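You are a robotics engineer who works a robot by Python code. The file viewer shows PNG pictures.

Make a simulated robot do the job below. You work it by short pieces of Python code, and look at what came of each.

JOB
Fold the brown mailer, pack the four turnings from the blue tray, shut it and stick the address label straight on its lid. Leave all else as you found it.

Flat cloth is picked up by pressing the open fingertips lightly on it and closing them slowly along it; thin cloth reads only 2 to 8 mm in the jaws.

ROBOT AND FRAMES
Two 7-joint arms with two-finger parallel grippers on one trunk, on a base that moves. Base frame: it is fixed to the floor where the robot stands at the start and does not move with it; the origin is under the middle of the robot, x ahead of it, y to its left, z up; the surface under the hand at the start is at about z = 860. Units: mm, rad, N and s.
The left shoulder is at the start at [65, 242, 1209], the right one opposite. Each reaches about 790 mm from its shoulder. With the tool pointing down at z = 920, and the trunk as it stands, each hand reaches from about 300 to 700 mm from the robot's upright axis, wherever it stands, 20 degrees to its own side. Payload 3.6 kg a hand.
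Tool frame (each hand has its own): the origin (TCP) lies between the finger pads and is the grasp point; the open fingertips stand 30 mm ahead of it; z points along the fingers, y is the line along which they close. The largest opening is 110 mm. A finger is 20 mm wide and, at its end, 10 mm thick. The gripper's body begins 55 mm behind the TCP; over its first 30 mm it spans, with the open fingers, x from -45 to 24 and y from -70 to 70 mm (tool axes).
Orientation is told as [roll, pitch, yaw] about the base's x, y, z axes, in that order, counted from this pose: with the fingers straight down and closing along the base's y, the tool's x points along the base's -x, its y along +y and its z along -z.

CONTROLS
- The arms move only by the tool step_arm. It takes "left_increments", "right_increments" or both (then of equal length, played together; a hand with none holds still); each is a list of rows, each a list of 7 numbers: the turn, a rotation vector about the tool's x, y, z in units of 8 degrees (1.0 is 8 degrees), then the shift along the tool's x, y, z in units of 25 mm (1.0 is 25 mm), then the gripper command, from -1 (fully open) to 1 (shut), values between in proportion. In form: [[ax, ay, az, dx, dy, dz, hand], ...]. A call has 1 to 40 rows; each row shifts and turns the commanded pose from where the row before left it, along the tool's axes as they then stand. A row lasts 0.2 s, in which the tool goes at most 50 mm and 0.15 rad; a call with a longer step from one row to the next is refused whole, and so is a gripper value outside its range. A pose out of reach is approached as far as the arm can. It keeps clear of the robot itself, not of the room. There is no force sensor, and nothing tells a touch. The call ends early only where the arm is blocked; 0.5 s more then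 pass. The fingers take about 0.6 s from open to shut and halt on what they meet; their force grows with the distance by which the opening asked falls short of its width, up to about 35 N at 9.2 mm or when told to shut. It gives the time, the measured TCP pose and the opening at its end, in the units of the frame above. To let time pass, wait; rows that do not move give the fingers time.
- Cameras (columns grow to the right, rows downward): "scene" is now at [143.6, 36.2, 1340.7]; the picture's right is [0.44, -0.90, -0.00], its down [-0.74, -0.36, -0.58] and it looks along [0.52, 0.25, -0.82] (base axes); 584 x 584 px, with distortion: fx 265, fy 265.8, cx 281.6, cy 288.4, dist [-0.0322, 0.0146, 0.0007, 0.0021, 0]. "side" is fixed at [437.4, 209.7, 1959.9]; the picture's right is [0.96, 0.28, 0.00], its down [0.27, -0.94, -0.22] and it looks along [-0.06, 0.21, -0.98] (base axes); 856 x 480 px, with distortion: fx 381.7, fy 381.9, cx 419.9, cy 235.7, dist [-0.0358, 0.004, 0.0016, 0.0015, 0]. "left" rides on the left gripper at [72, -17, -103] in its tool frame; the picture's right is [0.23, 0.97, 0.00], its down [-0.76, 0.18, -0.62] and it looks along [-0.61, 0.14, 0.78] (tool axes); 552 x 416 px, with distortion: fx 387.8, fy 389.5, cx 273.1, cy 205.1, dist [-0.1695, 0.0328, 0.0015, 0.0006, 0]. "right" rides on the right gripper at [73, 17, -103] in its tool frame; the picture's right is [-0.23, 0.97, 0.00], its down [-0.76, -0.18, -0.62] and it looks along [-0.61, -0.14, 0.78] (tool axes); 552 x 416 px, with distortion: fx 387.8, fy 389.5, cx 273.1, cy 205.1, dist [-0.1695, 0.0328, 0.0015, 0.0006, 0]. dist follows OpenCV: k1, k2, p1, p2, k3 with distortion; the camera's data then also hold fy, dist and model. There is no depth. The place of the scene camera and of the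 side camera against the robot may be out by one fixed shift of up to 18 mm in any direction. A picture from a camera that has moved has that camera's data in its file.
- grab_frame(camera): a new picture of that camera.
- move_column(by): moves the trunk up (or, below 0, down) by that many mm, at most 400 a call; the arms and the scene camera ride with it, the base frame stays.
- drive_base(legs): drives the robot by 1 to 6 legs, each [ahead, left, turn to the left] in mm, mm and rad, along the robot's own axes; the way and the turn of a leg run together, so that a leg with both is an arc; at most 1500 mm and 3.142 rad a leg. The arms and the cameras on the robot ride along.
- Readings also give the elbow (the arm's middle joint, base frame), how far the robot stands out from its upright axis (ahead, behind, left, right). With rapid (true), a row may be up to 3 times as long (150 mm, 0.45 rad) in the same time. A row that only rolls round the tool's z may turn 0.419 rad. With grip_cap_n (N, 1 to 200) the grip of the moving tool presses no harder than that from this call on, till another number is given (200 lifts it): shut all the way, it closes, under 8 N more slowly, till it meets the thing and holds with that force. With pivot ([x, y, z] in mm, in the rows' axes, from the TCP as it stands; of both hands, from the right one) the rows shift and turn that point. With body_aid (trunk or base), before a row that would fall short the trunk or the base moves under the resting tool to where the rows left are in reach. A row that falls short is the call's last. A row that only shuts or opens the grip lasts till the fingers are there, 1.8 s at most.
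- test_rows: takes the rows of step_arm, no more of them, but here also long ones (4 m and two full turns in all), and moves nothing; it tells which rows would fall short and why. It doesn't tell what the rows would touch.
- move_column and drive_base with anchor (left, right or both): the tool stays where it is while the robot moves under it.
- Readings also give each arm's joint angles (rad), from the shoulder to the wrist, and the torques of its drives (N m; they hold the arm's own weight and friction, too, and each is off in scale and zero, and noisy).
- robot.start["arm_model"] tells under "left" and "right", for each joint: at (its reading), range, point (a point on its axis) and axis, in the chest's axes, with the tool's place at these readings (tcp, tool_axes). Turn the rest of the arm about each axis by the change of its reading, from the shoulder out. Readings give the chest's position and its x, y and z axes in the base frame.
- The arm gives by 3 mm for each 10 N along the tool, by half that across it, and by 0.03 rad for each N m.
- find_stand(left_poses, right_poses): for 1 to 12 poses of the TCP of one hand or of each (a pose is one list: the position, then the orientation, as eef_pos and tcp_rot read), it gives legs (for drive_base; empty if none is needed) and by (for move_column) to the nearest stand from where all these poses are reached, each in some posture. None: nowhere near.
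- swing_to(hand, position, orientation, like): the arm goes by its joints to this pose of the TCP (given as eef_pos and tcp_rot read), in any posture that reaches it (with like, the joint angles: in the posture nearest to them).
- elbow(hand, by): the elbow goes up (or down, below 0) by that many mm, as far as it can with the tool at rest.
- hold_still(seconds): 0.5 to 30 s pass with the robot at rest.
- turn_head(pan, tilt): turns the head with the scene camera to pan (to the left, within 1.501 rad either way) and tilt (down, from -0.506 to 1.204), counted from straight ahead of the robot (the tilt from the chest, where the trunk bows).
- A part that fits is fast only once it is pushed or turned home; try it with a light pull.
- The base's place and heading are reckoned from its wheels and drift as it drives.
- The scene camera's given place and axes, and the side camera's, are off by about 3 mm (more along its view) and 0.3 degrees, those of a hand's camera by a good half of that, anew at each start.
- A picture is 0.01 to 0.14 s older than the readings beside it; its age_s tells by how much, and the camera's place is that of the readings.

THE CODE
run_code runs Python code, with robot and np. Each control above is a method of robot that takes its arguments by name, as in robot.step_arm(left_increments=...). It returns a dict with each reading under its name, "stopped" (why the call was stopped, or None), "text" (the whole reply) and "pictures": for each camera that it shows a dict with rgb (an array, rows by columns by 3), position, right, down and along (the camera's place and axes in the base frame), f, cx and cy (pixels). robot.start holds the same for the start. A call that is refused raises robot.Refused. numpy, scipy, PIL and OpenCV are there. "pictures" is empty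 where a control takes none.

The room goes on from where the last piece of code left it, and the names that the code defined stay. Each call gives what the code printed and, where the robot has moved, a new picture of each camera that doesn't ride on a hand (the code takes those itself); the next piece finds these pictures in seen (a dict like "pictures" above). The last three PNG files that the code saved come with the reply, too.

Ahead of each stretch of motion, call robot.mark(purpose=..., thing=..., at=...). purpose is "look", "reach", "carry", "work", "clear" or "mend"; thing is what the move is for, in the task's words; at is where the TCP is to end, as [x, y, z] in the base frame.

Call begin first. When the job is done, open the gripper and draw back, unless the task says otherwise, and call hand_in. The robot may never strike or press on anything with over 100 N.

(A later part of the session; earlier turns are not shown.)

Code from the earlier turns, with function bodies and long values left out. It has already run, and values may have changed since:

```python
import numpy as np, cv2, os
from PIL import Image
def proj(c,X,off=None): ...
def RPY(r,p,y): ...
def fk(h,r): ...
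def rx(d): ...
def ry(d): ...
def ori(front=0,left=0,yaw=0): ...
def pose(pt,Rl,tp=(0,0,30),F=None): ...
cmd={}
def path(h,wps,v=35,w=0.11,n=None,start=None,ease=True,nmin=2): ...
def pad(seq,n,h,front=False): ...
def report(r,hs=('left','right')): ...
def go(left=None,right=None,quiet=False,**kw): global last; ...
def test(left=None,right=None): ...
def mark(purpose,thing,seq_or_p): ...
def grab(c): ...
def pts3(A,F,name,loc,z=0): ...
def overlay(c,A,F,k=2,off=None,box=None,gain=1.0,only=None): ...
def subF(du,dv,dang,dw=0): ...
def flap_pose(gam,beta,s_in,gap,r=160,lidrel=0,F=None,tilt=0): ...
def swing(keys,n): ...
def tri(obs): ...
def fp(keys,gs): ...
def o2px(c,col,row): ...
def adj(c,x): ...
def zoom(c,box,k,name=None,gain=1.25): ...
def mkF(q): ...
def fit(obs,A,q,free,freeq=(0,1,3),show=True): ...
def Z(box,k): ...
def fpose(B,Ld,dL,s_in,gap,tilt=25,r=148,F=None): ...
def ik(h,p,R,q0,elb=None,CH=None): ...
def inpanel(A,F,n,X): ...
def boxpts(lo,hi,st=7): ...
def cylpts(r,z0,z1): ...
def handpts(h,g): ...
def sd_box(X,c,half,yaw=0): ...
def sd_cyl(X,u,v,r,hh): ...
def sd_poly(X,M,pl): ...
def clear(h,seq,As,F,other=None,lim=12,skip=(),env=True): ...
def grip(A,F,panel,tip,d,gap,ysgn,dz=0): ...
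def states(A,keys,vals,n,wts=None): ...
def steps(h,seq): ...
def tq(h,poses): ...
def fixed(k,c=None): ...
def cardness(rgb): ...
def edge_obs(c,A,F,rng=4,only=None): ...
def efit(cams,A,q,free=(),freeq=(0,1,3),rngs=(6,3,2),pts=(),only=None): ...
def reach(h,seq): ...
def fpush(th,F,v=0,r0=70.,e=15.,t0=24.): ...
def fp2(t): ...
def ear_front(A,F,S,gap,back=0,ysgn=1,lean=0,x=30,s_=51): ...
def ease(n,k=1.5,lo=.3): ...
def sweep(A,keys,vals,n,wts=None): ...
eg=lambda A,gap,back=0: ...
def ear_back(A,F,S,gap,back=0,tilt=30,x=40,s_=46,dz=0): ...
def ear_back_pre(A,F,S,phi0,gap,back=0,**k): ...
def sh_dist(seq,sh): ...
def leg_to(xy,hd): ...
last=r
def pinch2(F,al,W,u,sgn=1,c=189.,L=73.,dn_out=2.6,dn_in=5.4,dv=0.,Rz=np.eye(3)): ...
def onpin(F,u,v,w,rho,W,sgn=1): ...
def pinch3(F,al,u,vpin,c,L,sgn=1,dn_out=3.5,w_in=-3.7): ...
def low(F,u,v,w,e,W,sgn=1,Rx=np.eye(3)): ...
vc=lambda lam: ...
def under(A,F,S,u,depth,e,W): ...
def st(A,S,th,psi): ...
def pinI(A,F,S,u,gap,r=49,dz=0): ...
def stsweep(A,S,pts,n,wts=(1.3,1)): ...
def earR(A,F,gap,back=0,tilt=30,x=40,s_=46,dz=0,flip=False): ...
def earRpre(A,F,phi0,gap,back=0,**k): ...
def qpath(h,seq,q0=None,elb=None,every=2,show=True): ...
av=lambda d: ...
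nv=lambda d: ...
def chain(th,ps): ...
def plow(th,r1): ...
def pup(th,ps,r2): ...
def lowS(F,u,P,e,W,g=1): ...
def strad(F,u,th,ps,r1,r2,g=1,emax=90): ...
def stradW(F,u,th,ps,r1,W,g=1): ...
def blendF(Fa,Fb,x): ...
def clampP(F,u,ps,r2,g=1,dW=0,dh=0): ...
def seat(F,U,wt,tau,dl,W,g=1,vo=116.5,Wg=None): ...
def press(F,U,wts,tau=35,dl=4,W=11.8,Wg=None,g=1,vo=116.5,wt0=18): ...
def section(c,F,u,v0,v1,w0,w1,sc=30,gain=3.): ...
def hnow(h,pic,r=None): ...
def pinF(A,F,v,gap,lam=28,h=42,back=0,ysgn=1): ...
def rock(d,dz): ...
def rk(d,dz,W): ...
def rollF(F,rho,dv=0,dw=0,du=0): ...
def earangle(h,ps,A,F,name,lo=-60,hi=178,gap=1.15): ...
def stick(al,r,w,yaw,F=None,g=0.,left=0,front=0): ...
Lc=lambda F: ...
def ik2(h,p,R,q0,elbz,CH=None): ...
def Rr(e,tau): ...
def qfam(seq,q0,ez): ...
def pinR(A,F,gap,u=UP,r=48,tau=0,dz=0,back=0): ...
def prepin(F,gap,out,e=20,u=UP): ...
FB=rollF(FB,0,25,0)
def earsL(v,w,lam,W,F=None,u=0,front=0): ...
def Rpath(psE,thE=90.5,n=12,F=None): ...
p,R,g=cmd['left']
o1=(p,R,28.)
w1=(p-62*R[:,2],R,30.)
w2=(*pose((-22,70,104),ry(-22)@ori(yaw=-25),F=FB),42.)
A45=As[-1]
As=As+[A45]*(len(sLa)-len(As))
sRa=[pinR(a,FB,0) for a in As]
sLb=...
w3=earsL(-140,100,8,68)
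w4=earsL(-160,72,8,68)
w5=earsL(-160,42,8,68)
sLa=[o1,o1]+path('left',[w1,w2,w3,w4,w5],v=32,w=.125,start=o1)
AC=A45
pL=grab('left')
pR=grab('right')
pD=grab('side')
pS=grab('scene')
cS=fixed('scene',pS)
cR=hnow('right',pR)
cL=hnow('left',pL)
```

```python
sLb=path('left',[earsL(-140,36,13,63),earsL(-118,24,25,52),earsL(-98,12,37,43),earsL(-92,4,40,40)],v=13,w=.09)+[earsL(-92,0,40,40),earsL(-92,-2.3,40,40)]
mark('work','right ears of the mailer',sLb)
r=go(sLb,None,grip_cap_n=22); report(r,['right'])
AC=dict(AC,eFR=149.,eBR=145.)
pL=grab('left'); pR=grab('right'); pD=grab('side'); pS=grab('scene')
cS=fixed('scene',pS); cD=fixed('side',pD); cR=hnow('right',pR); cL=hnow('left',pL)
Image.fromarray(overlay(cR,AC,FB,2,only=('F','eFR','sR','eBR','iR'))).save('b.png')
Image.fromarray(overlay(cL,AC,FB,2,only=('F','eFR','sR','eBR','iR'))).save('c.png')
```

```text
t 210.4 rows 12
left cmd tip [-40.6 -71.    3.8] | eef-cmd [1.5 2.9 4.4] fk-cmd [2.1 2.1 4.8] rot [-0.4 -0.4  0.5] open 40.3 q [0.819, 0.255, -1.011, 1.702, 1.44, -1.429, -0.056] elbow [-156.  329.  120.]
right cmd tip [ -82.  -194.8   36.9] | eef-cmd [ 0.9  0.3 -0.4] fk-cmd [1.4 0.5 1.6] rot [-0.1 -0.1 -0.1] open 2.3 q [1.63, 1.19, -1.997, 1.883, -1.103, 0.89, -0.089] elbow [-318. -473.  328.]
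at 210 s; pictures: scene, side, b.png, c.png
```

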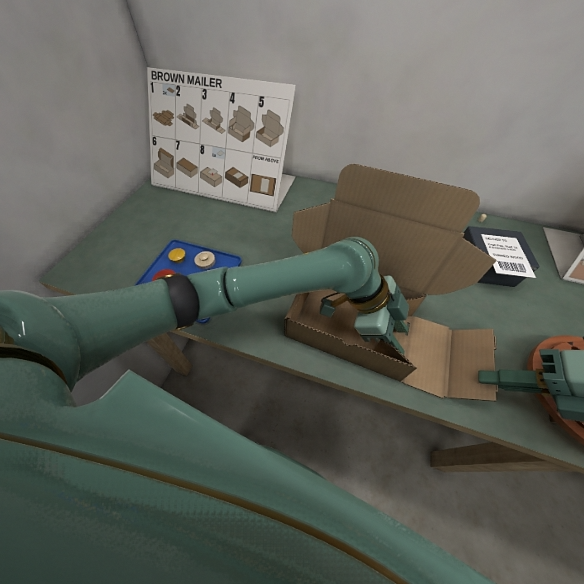

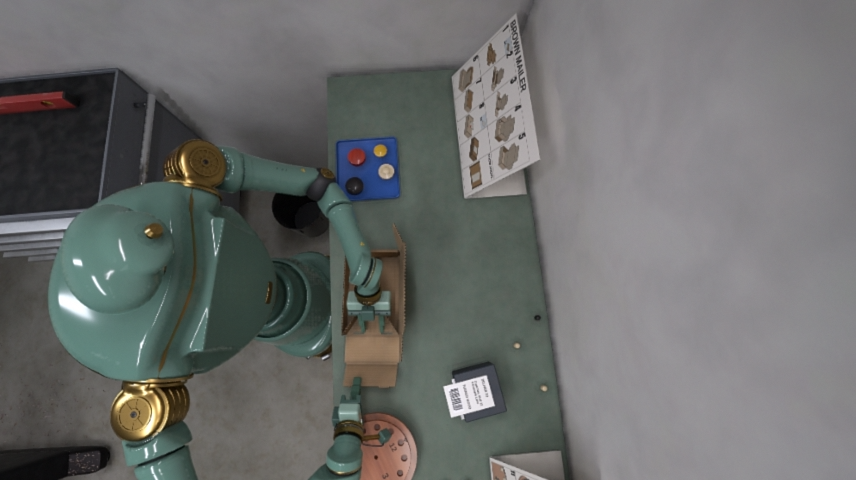

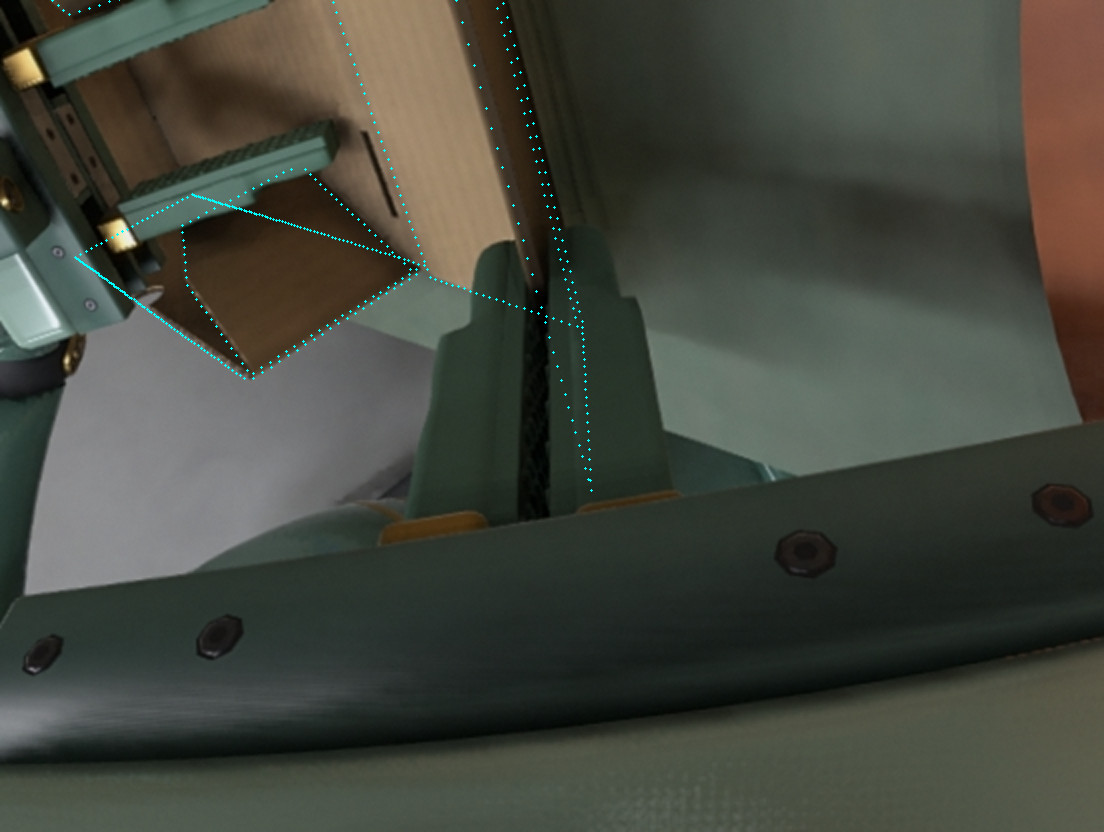

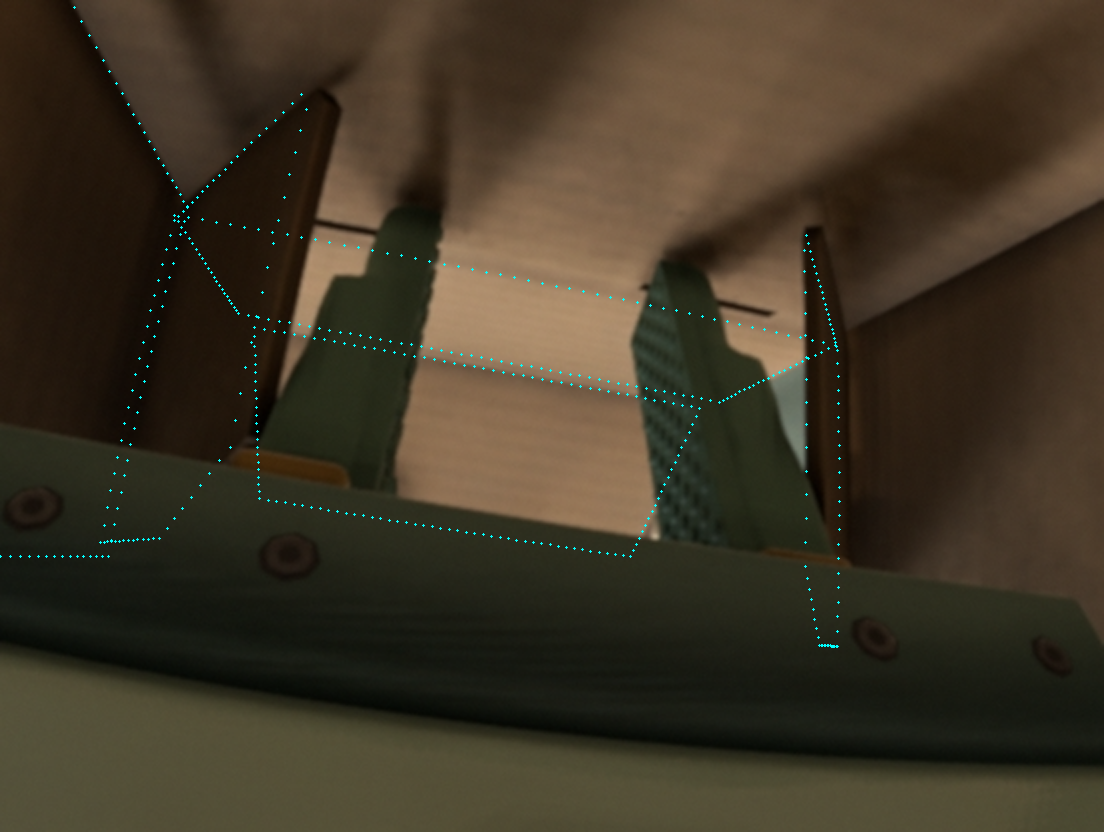

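```python
As1=stsweep(AC,'R',[(0,45),(45,28),(90.5,12)],14)
As2=stsweep(AC,'R',[(90.5,12),(45,34)],9)
As=As1+[As1[-1]]+As2
sR=[pinR(a,FB,0) for a in As]
clear('right',sR,As,FB,('left',cmd['left']),lim=25,skip=('iR',)); print(steps('right',sR)); test(None,sR)
mark('work','right side wall of the mailer',sR)
r=go(None,sR,grip_cap_n=22); report(r,['left'])
AC=As[-1]
pL=grab('left'); pR=grab('right'); pD=grab('side'); pS=grab('scene')
cS=fixed('scene',pS); cD=fixed('side',pD); cR=hnow('right',pR); cL=hnow('left',pL)
Image.fromarray(overlay(cR,AC,FB,2,only=('F','eFR','sR','eBR','iR'))).save('b.png')
Image.fromarray(overlay(cL,AC,FB,2,only=('F','eFR','sR','eBR','iR'))).save('c.png')
```

```text
right clear: {'cam/Tk': (20.4, 13)}
(np.float64(0.078), np.float64(15.0))
every row is in reach
t 215.6 rows 24
right cmd tip [ -78.4 -146.8  103. ] | eef-cmd [ 1.2 -1.2 -0.4] fk-cmd [-0.3 -1.5 -0.3] rot [ 0.2 -0.   0.2] open 2.3 q [2.1, 0.813, -2.147, 2.124, -1.714, 1.197, 0.799] elbow [-230. -418.  417.]
left cmd tip [-40.6 -71.    3.8] | eef-cmd [2.  2.8 4.3] fk-cmd [0.9 1.7 3.8] rot [-0.5 -0.2  0.4] open 40.3 q [0.82, 0.257, -1.009, 1.705, 1.443, -1.429, -0.054] elbow [-156.  328.  118.]
at 216 s; pictures: scene, side, b.png, c.png
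```

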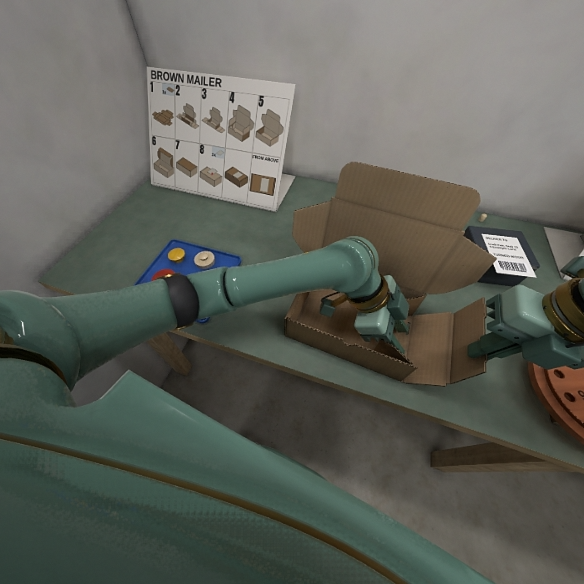

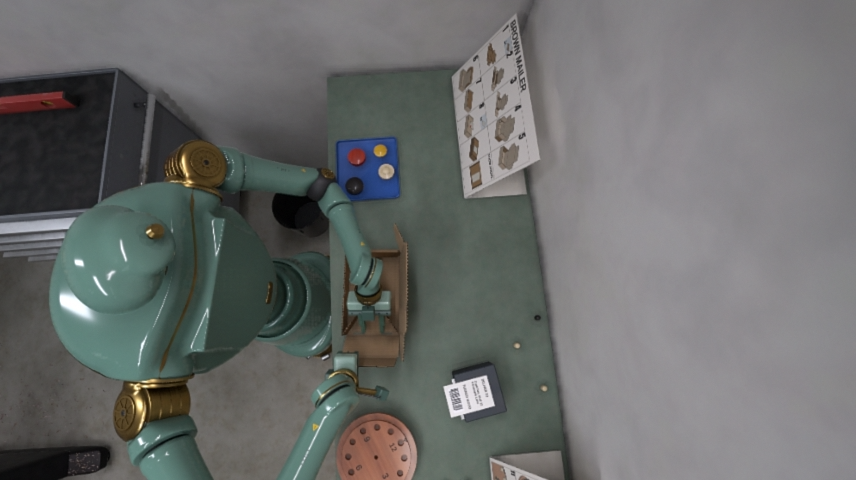

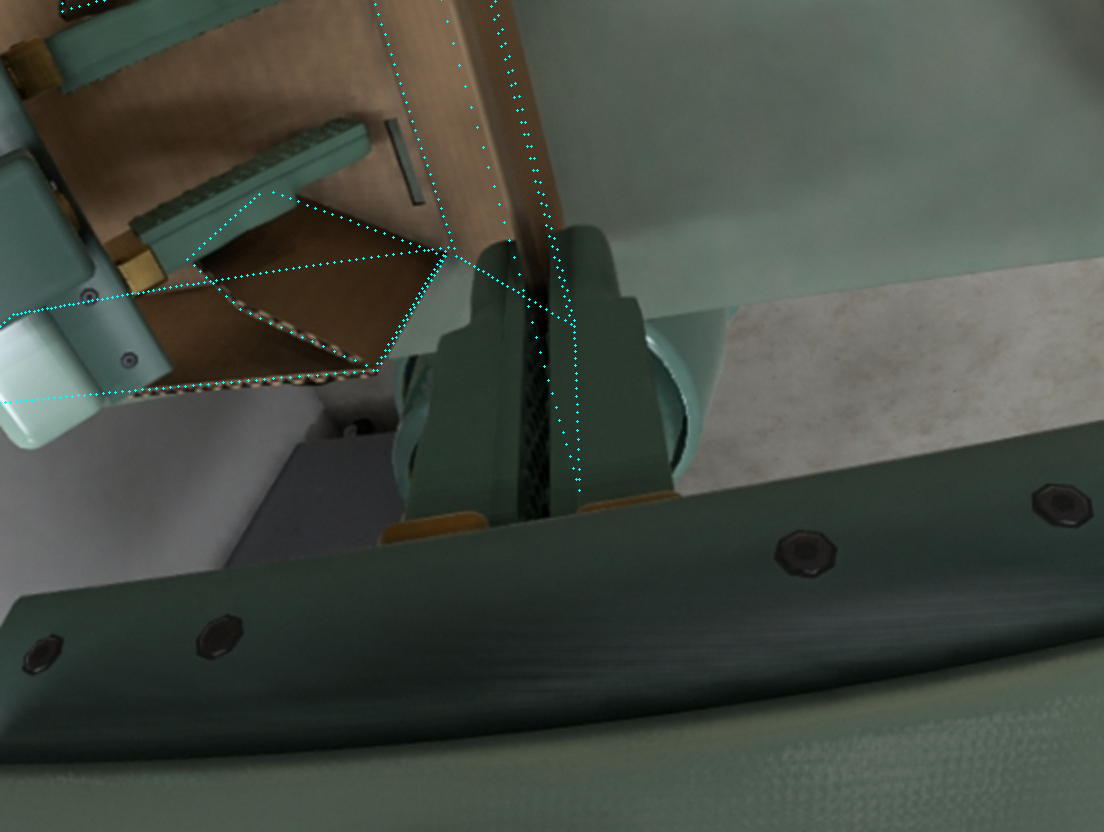

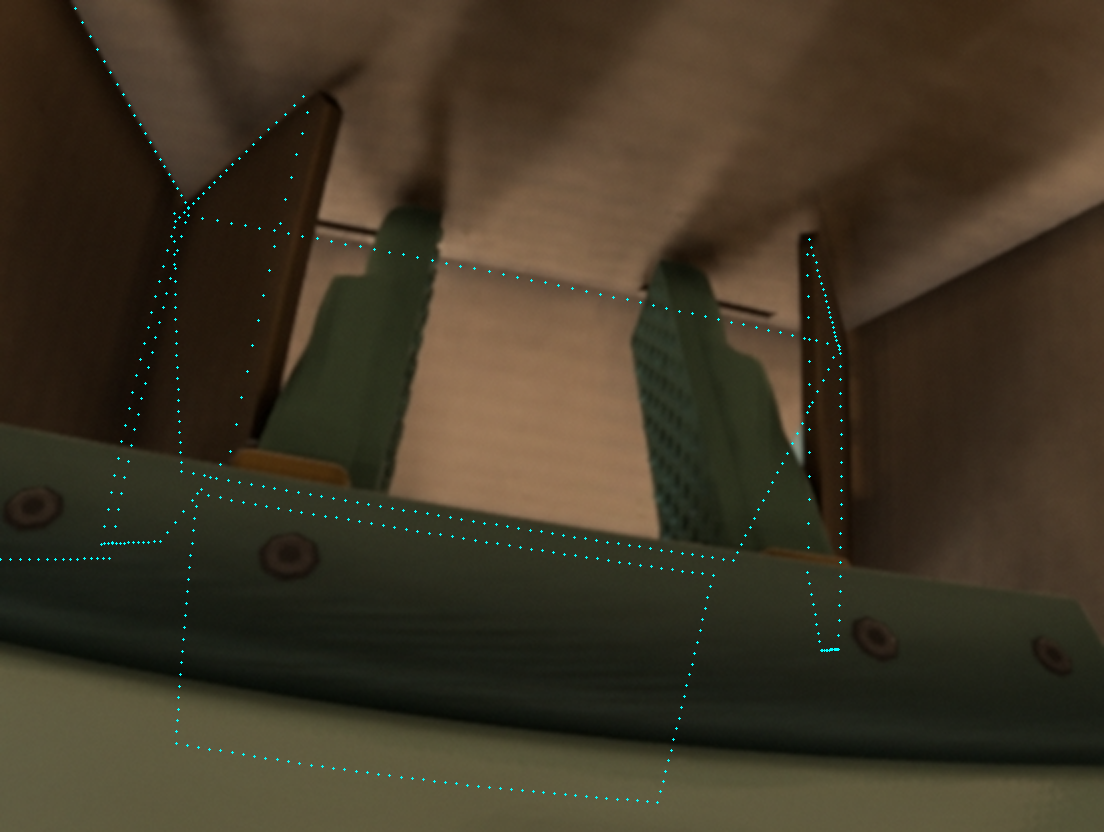

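```python
def handov(c,h,k=2,gain=1.5,box=None,zf=-55):
    r=last; pe=np.array(r[h+'_eef_pos']); Re=RPY(*r[h+'_tcp_rot']); pf,Rf=fk(h,r); p=(pe+pf)/2; R=Re; g=r[h+'_gripper_width']
    im=np.clip(c['rgb']*gain,0,255).astype(np.uint8); x0=y0=0
    if box: x0,y0=box[:2]; im=im[box[1]:box[3],box[0]:box[2]]
    im=cv2.resize(im,None,fx=k,fy=k,interpolation=cv2.INTER_CUBIC)
    for lo,hi,col in (((-45,-18,-100),(-26,18,zf),(255,0,0)),((-26,-53,-105),(24,53,-55),(255,255,0)),((-10,g/2,-55),(10,g/2+10,30),(0,255,255)),((-10,-g/2-10,-55),(10,-g/2,30),(0,255,255))):
        C=np.array([[(lo,hi)[b>>i&1][i] for i in range(3)] for b in range(8)],float)
        for a in range(8):
            for i in range(3):
                if not a>>i&1:
                    for q in proj(c,p+np.linspace(C[a],C[a|1<<i],14)@R.T):
                        if q[0]>-5000: cv2.circle(im,(int((q[0]-x0+.5)*k),int((q[1]-y0+.5)*k)),1,col,-1)
    return im
Image.fromarray(handov(cR,'left',4,box=(0,0,220,260))).save('a.png')
Image.fromarray(handov(cS,'left',8,box=(340,260,430,370))).save('b.png')
Image.fromarray(handov(cS,'right',8,box=(460,270,584,380))).save('c.png')
```

```text
at 216 s; pictures: a.png, b.png, c.png
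```

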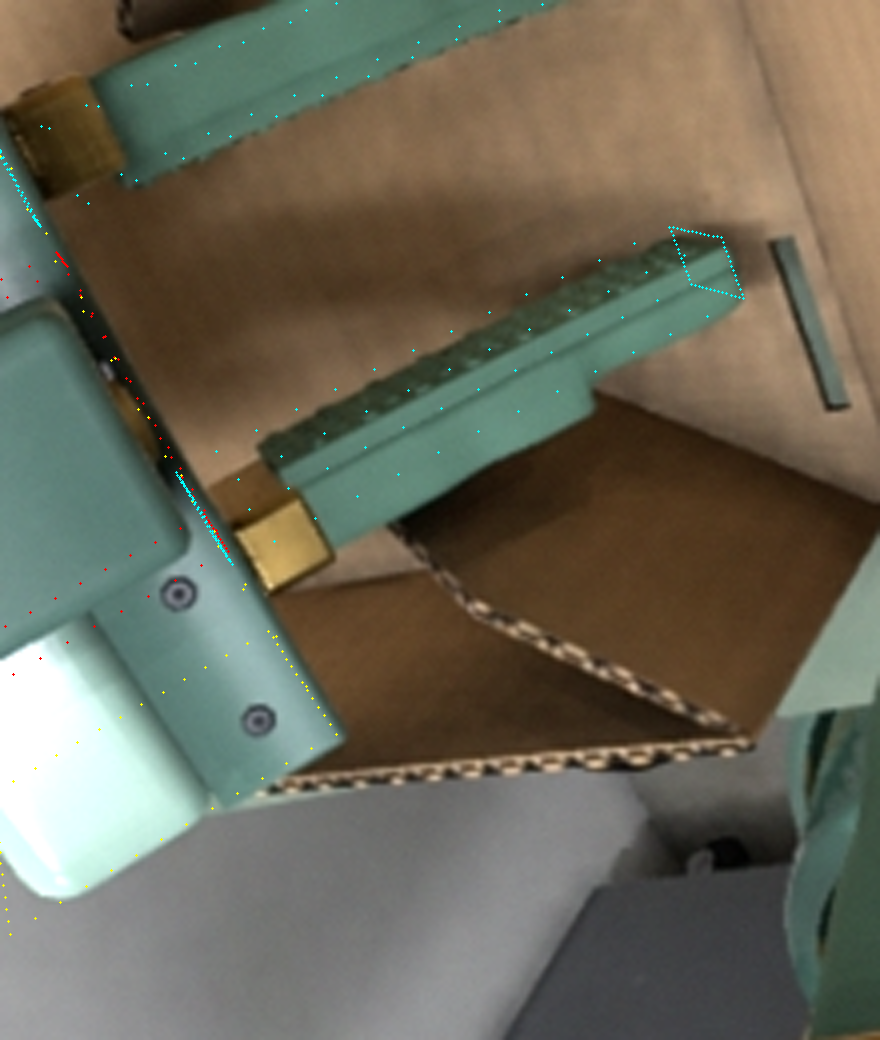

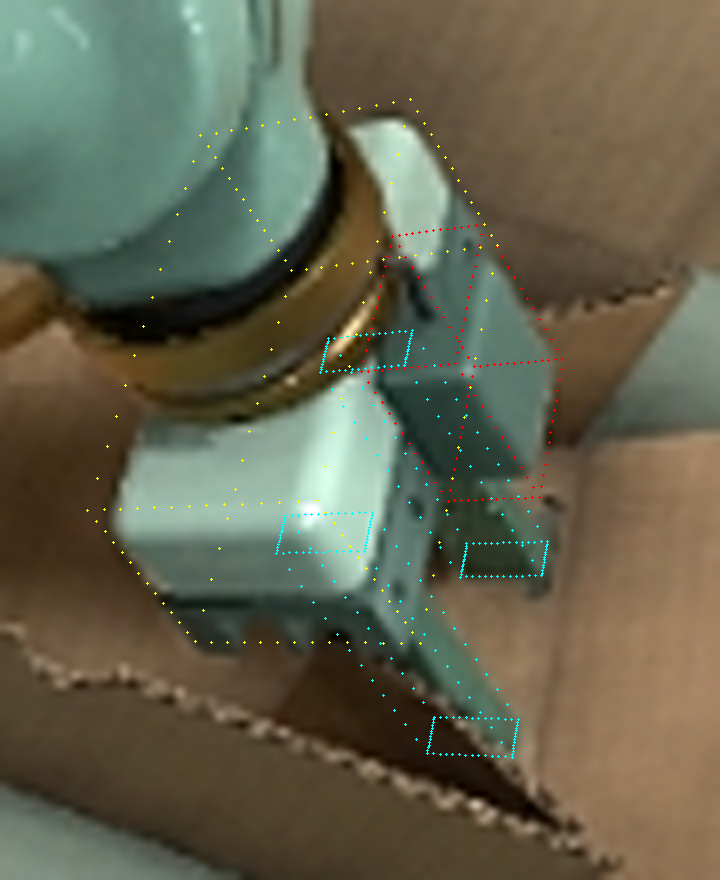

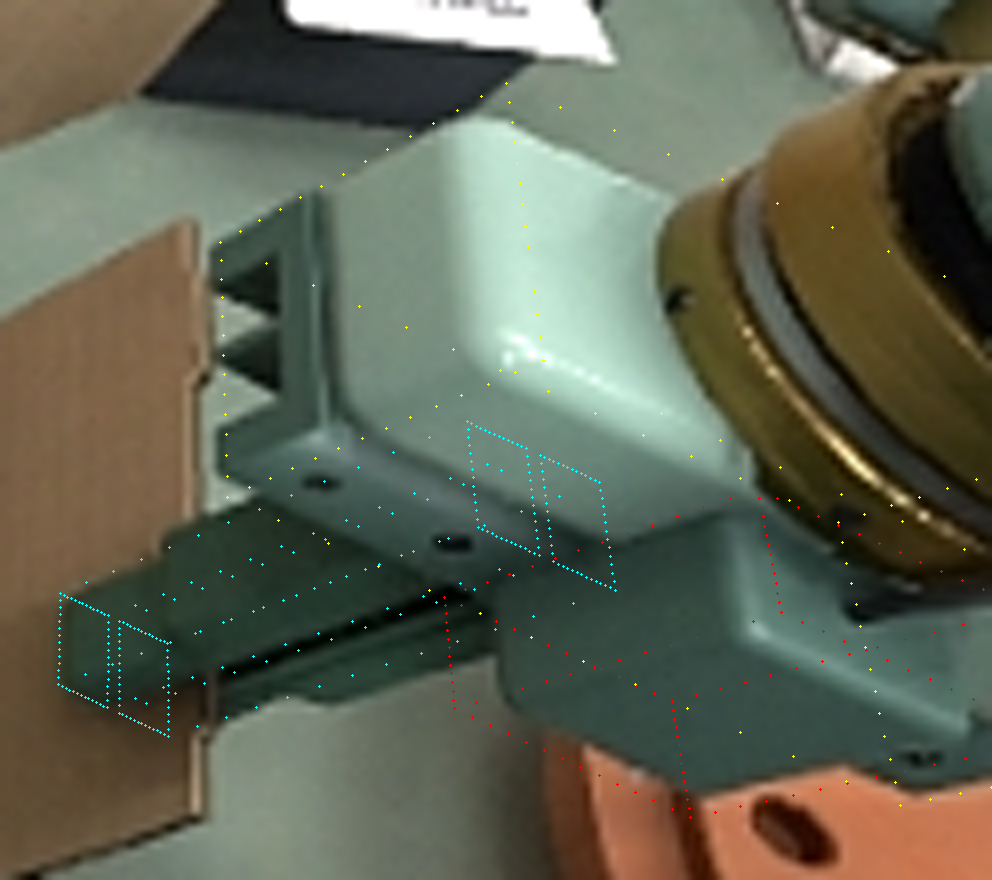

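```python
def pinFL(A,F,gap,v=26,lam=20,h=42,back=0): return pinF(A,F,v,gap,-lam,h,back,1)
Ae=dict(AC,eFR=90.,eBR=90.,F=90.5)
wps=[earsL(-98,12,40,26),earsL(-114,30,40,8),earsL(-120,50,40,4),earsL(-108,76,40,8),(*pose((-45,-10,98),rx(-28)@ori(yaw=-90),F=FB),24.),pinFL(Ae,FB,26,back=42),pinFL(Ae,FB,22)]
sL=path('left',wps,v=19,w=.11)+[pinFL(Ae,FB,0)]*3
print(len(sL),(FB.R.T@sL[-1][1]).round(2),steps('left',sL))
print([(earangle('left',q,Ae,FB,'eFR',lo=80),earangle('left',q,Ae,FB,'eBR',lo=80)) for q in sL[:12]])
clear('left',sL,Ae,FB,('right',cmd['right']),lim=20,skip=('eFR','eBR','table','base'))
# right: lower pad's tip edge P=(|v|,w), elevation e, opening W
def lowR(F,u,P,e,W,tau=0):
    R=Rr(e,tau); return (*pose((u,-P[0],P[1]),R,(0,W/2,30),F=F),float(W))
p,R,g=cmd['right']; print('lower pad tip now',FB.l(p+R@[0,1.2,30]).round(1),FB.l(p+R@[0,20,30]).round(1))
Ar=st(Ae,'R',38,31); US=40.
wR=[lowR(FB,-32,(186,99),77,20),lowR(FB,-20,(204,82),65,52),lowR(FB,0,(211,52),43,92),lowR(FB,25,(196,27),20,110),lowR(FB,US,(174,22),10,110)]
sR=path('right',wR,v=20,w=.11); print(len(sR),steps('right',sR))
for a in (Ar,st(Ae,'R',34,25),st(Ae,'R',41,36)): clear('right',sR[2:],a,FB,('left',sL[-1]),lim=22)
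test(sL,pad(sR,len(sL)+len(sR)-6,'right',True)); qpath('right',sR,every=3);
```

```text
23 [[-0.    1.   -0.01]
 [ 0.94 -0.   -0.34]
 [-0.34 -0.01 -0.94]] (np.float64(0.04), np.float64(20.7))
[(np.float64(145.0), np.float64(142.0)), (np.float64(135.0), np.float64(134.0)), (np.float64(118.0), np.float64(118.0)), (np.float64(97.0), np.float64(103.0)), (np.float64(87.0), np.float64(87.0)), (None, None), (None, None), (None, None), (None, None), (None, None), (None, None), (None, None)]
left clear: {'f-/F': (-1.0, 20), 'f+/F': (-1.0, 20), 'f+/sR': (15.0, 0), 'f-/sR': (15.0, 0), 'body/F': (18.4, 1)}
lower pad tip now [ -32.  -179.3  103. ] [ -32.  -197.8   99.5]
14 (np.float64(0.097), np.float64(10.7))
right clear: {'f+/iR': (10.2, 0), 'f+/table': (11.8, 11), 'f+/sR': (18.0, 11), 'f+/mR': (21.5, 11), 'body/table': (21.7, 11)}
right clear: {'f+/iR': (-0.1, 0), 'f+/table': (11.8, 11), 'f+/sR': (13.9, 11), 'f+/mR': (17.1, 11), 'body/table': (21.7, 11)}
right clear: {'f+/table': (11.8, 11), 'f-/iR': (16.2, 11), 'f+/iR': (19.5, 0), 'f+/sR': (21.0, 11), 'body/table': (21.7, 11)}
every row is in reach
0 [ 2.08  0.83 -2.14  2.12 -1.71  1.17  0.8 ] 0.0 [-232. -418.  418.]
3 [ 1.93  0.99 -2.06  2.03 -1.5   1.    0.52] 0.0 [-265. -449.  377.]
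6 [ 1.7   1.08 -1.92  1.89 -1.15  0.92  0.11] 0.0 [-285. -462.  337.]
9 [ 1.43  1.06 -1.74  1.68 -0.79  1.   -0.36] 0.0 [-287. -458.  296.]
12 [ 1.22  0.95 -1.6   1.44 -0.56  1.21 -0.72] 0.0 [-271. -438.  252.]
13 [ 1.2   0.92 -1.58  1.4  -0.53  1.24 -0.76] 0.0 [-268. -433.  246.]
at 216 s; pictures: scene, side
```

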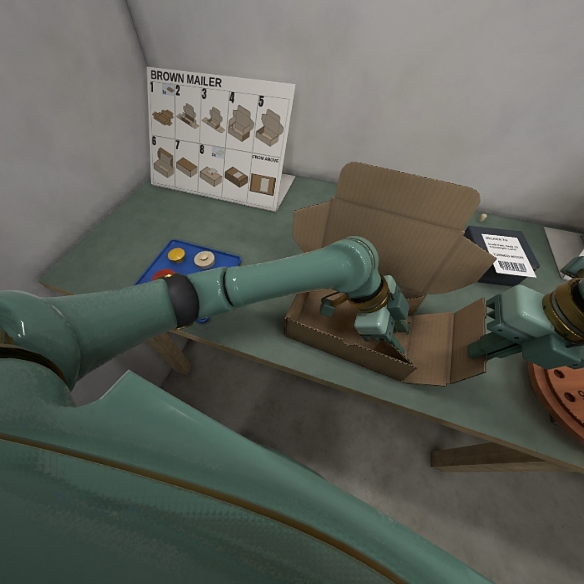

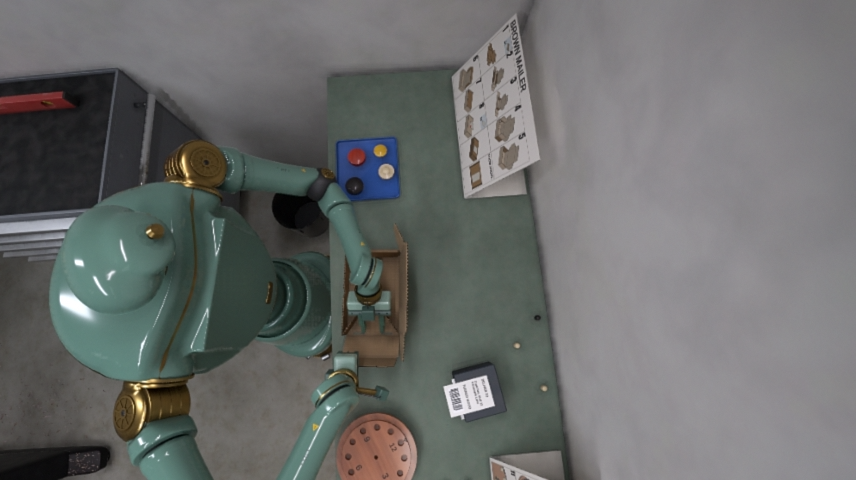

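```python
mark('reach','front wall of the mailer',sL)
r=go(sL,None,grip_cap_n=24); report(r,['right'])
AC=Ae
pL=grab('left'); pR=grab('right'); pD=grab('side'); pS=grab('scene')
cS=fixed('scene',pS); cD=fixed('side',pD); cR=hnow('right',pR); cL=hnow('left',pL)
Image.fromarray(overlay(cS,AC,FB,4,box=(260,150,540,440),gain=1.25)).save('a.png')
Image.fromarray(overlay(cR,AC,FB,2,only=('F','eFR','sR','eBR','iR'))).save('b.png')
Image.fromarray(overlay(cL,AC,FB,2,only=('F','eFR','sR','eBR','iR','base'))).save('c.png')
```

```text
t 221.2 rows 23
left cmd tip [-103.6   59.8   42.7] | eef-cmd [0.3 0.  0.9] fk-cmd [-2.   0.5  0.6] rot [-0.1  0.2  0.2] open 3.0 q [1.019, 0.564, -1.185, 2.18, 1.709, -1.834, 0.49] elbow [-130.  417.  179.]
right cmd tip [ -78.4 -146.8  103. ] | eef-cmd [ 0.4  0.3 -0.9] fk-cmd [-1.  -0.5 -1.4] rot [0.1 0.1 0. ] open 2.3 q [2.094, 0.808, -2.147, 2.121, -1.714, 1.196, 0.803] elbow [-227. -416.  423.]
at 221 s; pictures: scene, side, a.png, b.png, c.png
```

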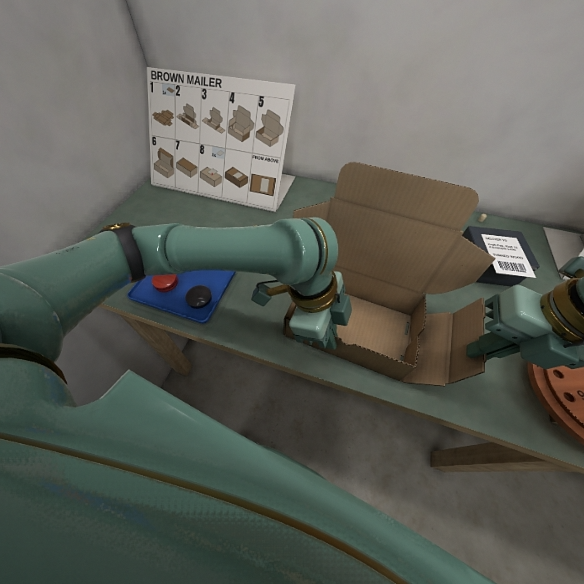

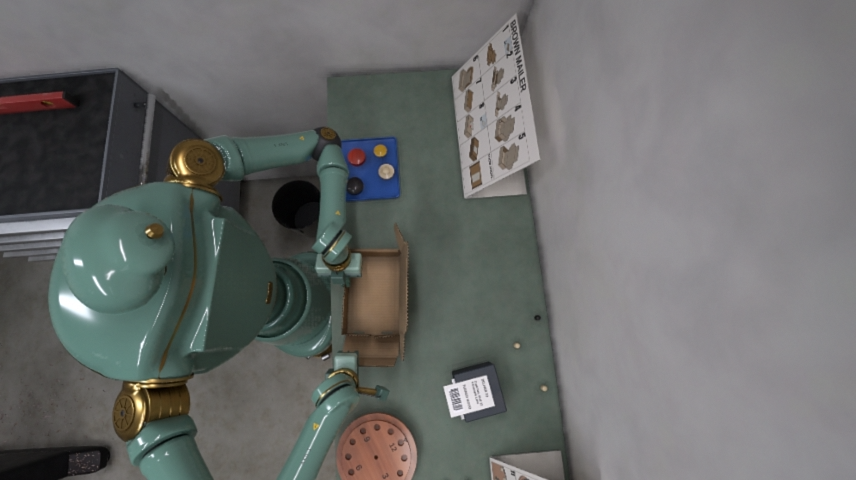

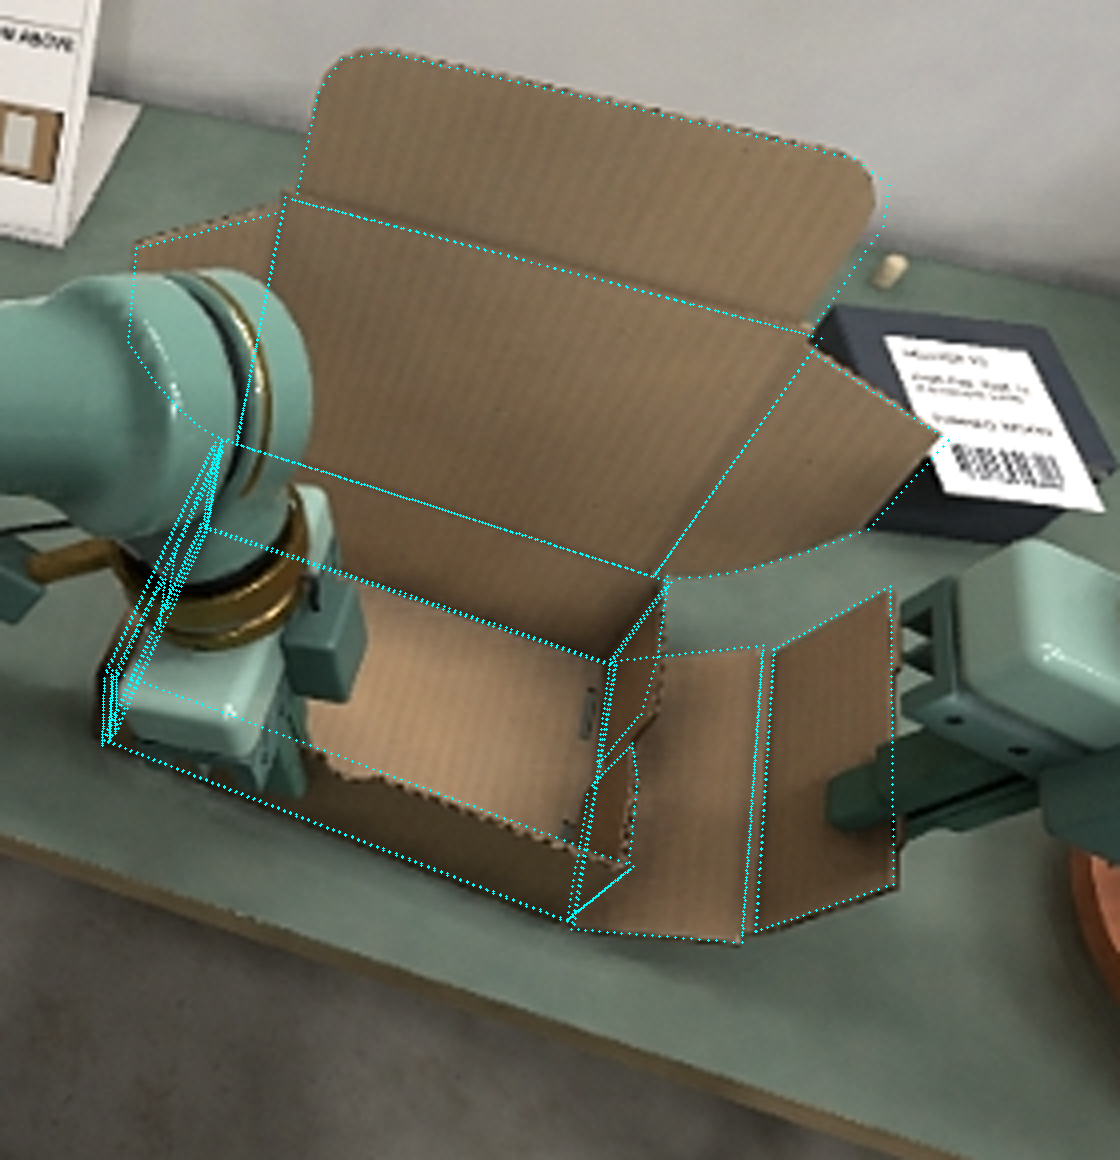

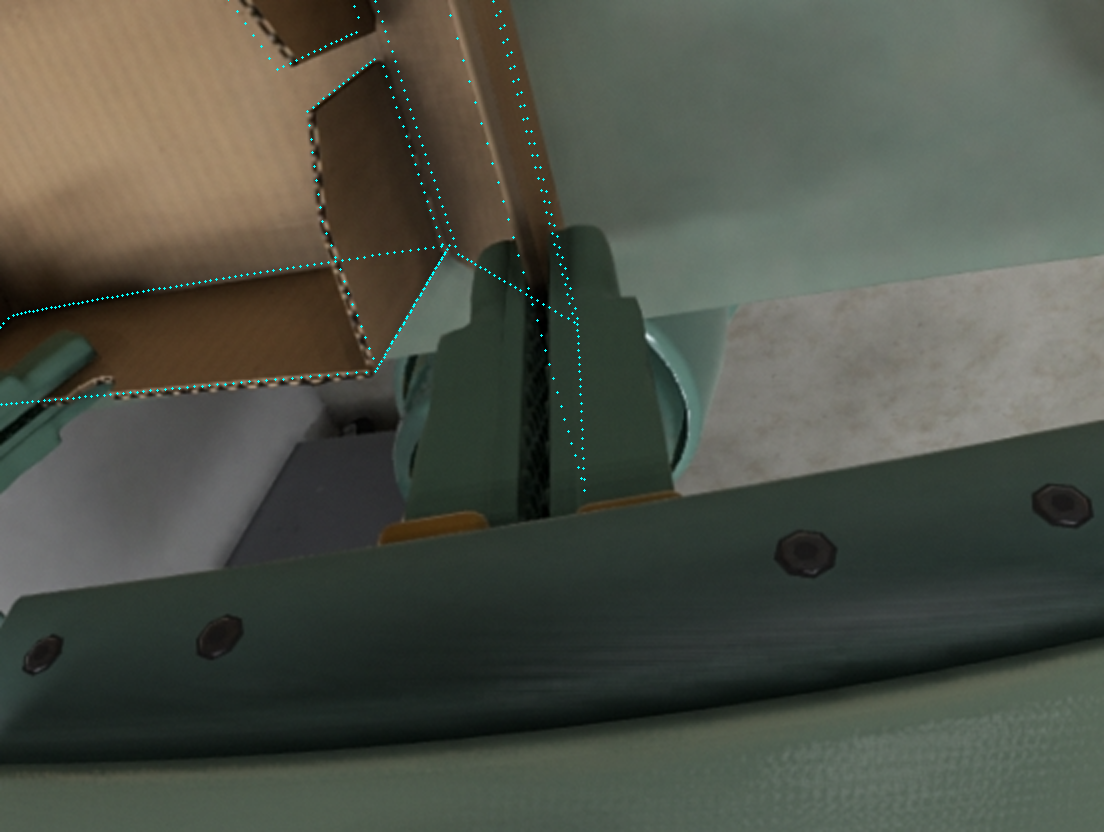

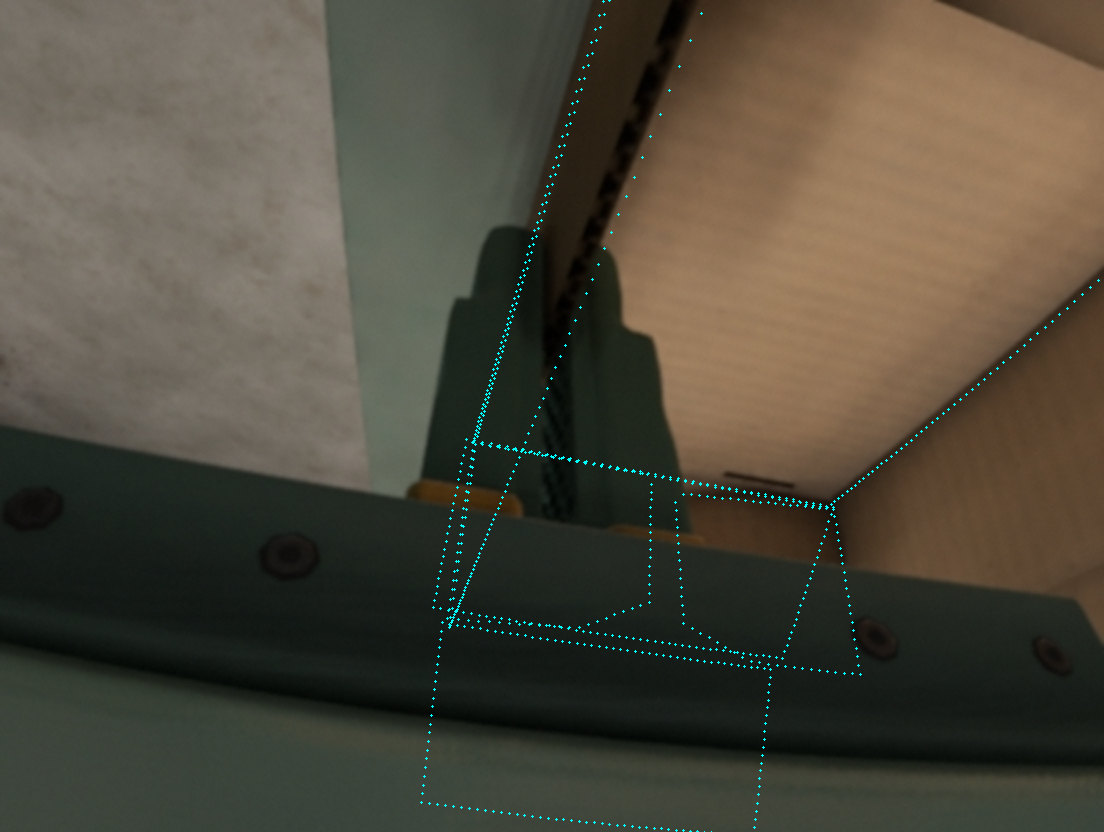

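```python
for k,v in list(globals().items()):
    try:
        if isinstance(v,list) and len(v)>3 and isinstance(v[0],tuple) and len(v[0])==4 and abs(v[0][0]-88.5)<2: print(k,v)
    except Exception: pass
mark('reach','right side wall of the mailer',sR)
r=go(None,sR,grip_cap_n=24); report(r,['left'])
AC=dict(Ar,B=84.5,eBR=86.)
pL=grab('left'); pR=grab('right'); pD=grab('side'); pS=grab('scene')
cS=fixed('scene',pS); cD=fixed('side',pD); cR=hnow('right',pR); cL=hnow('left',pL)
Image.fromarray(overlay(cS,AC,FB,4,box=(260,150,540,440),gain=1.25)).save('a.png')
Image.fromarray(overlay(cR,AC,FB,2,only=('F','eFR','sR','eBR','iR'))).save('b.png')
```

```text
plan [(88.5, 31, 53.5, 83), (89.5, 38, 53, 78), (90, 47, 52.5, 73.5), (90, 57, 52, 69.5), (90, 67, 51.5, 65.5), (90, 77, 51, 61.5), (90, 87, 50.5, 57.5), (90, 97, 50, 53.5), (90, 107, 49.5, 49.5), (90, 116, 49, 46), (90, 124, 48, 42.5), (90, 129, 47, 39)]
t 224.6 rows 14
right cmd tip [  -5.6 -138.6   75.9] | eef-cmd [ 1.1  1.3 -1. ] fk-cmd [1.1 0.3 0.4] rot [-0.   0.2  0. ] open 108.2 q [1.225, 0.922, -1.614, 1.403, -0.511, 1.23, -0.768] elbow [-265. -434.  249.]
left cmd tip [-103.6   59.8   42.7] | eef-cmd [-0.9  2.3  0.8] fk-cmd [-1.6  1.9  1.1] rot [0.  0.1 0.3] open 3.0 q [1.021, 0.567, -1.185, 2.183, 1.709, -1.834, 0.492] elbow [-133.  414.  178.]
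at 225 s; pictures: scene, side, a.png, b.png
```

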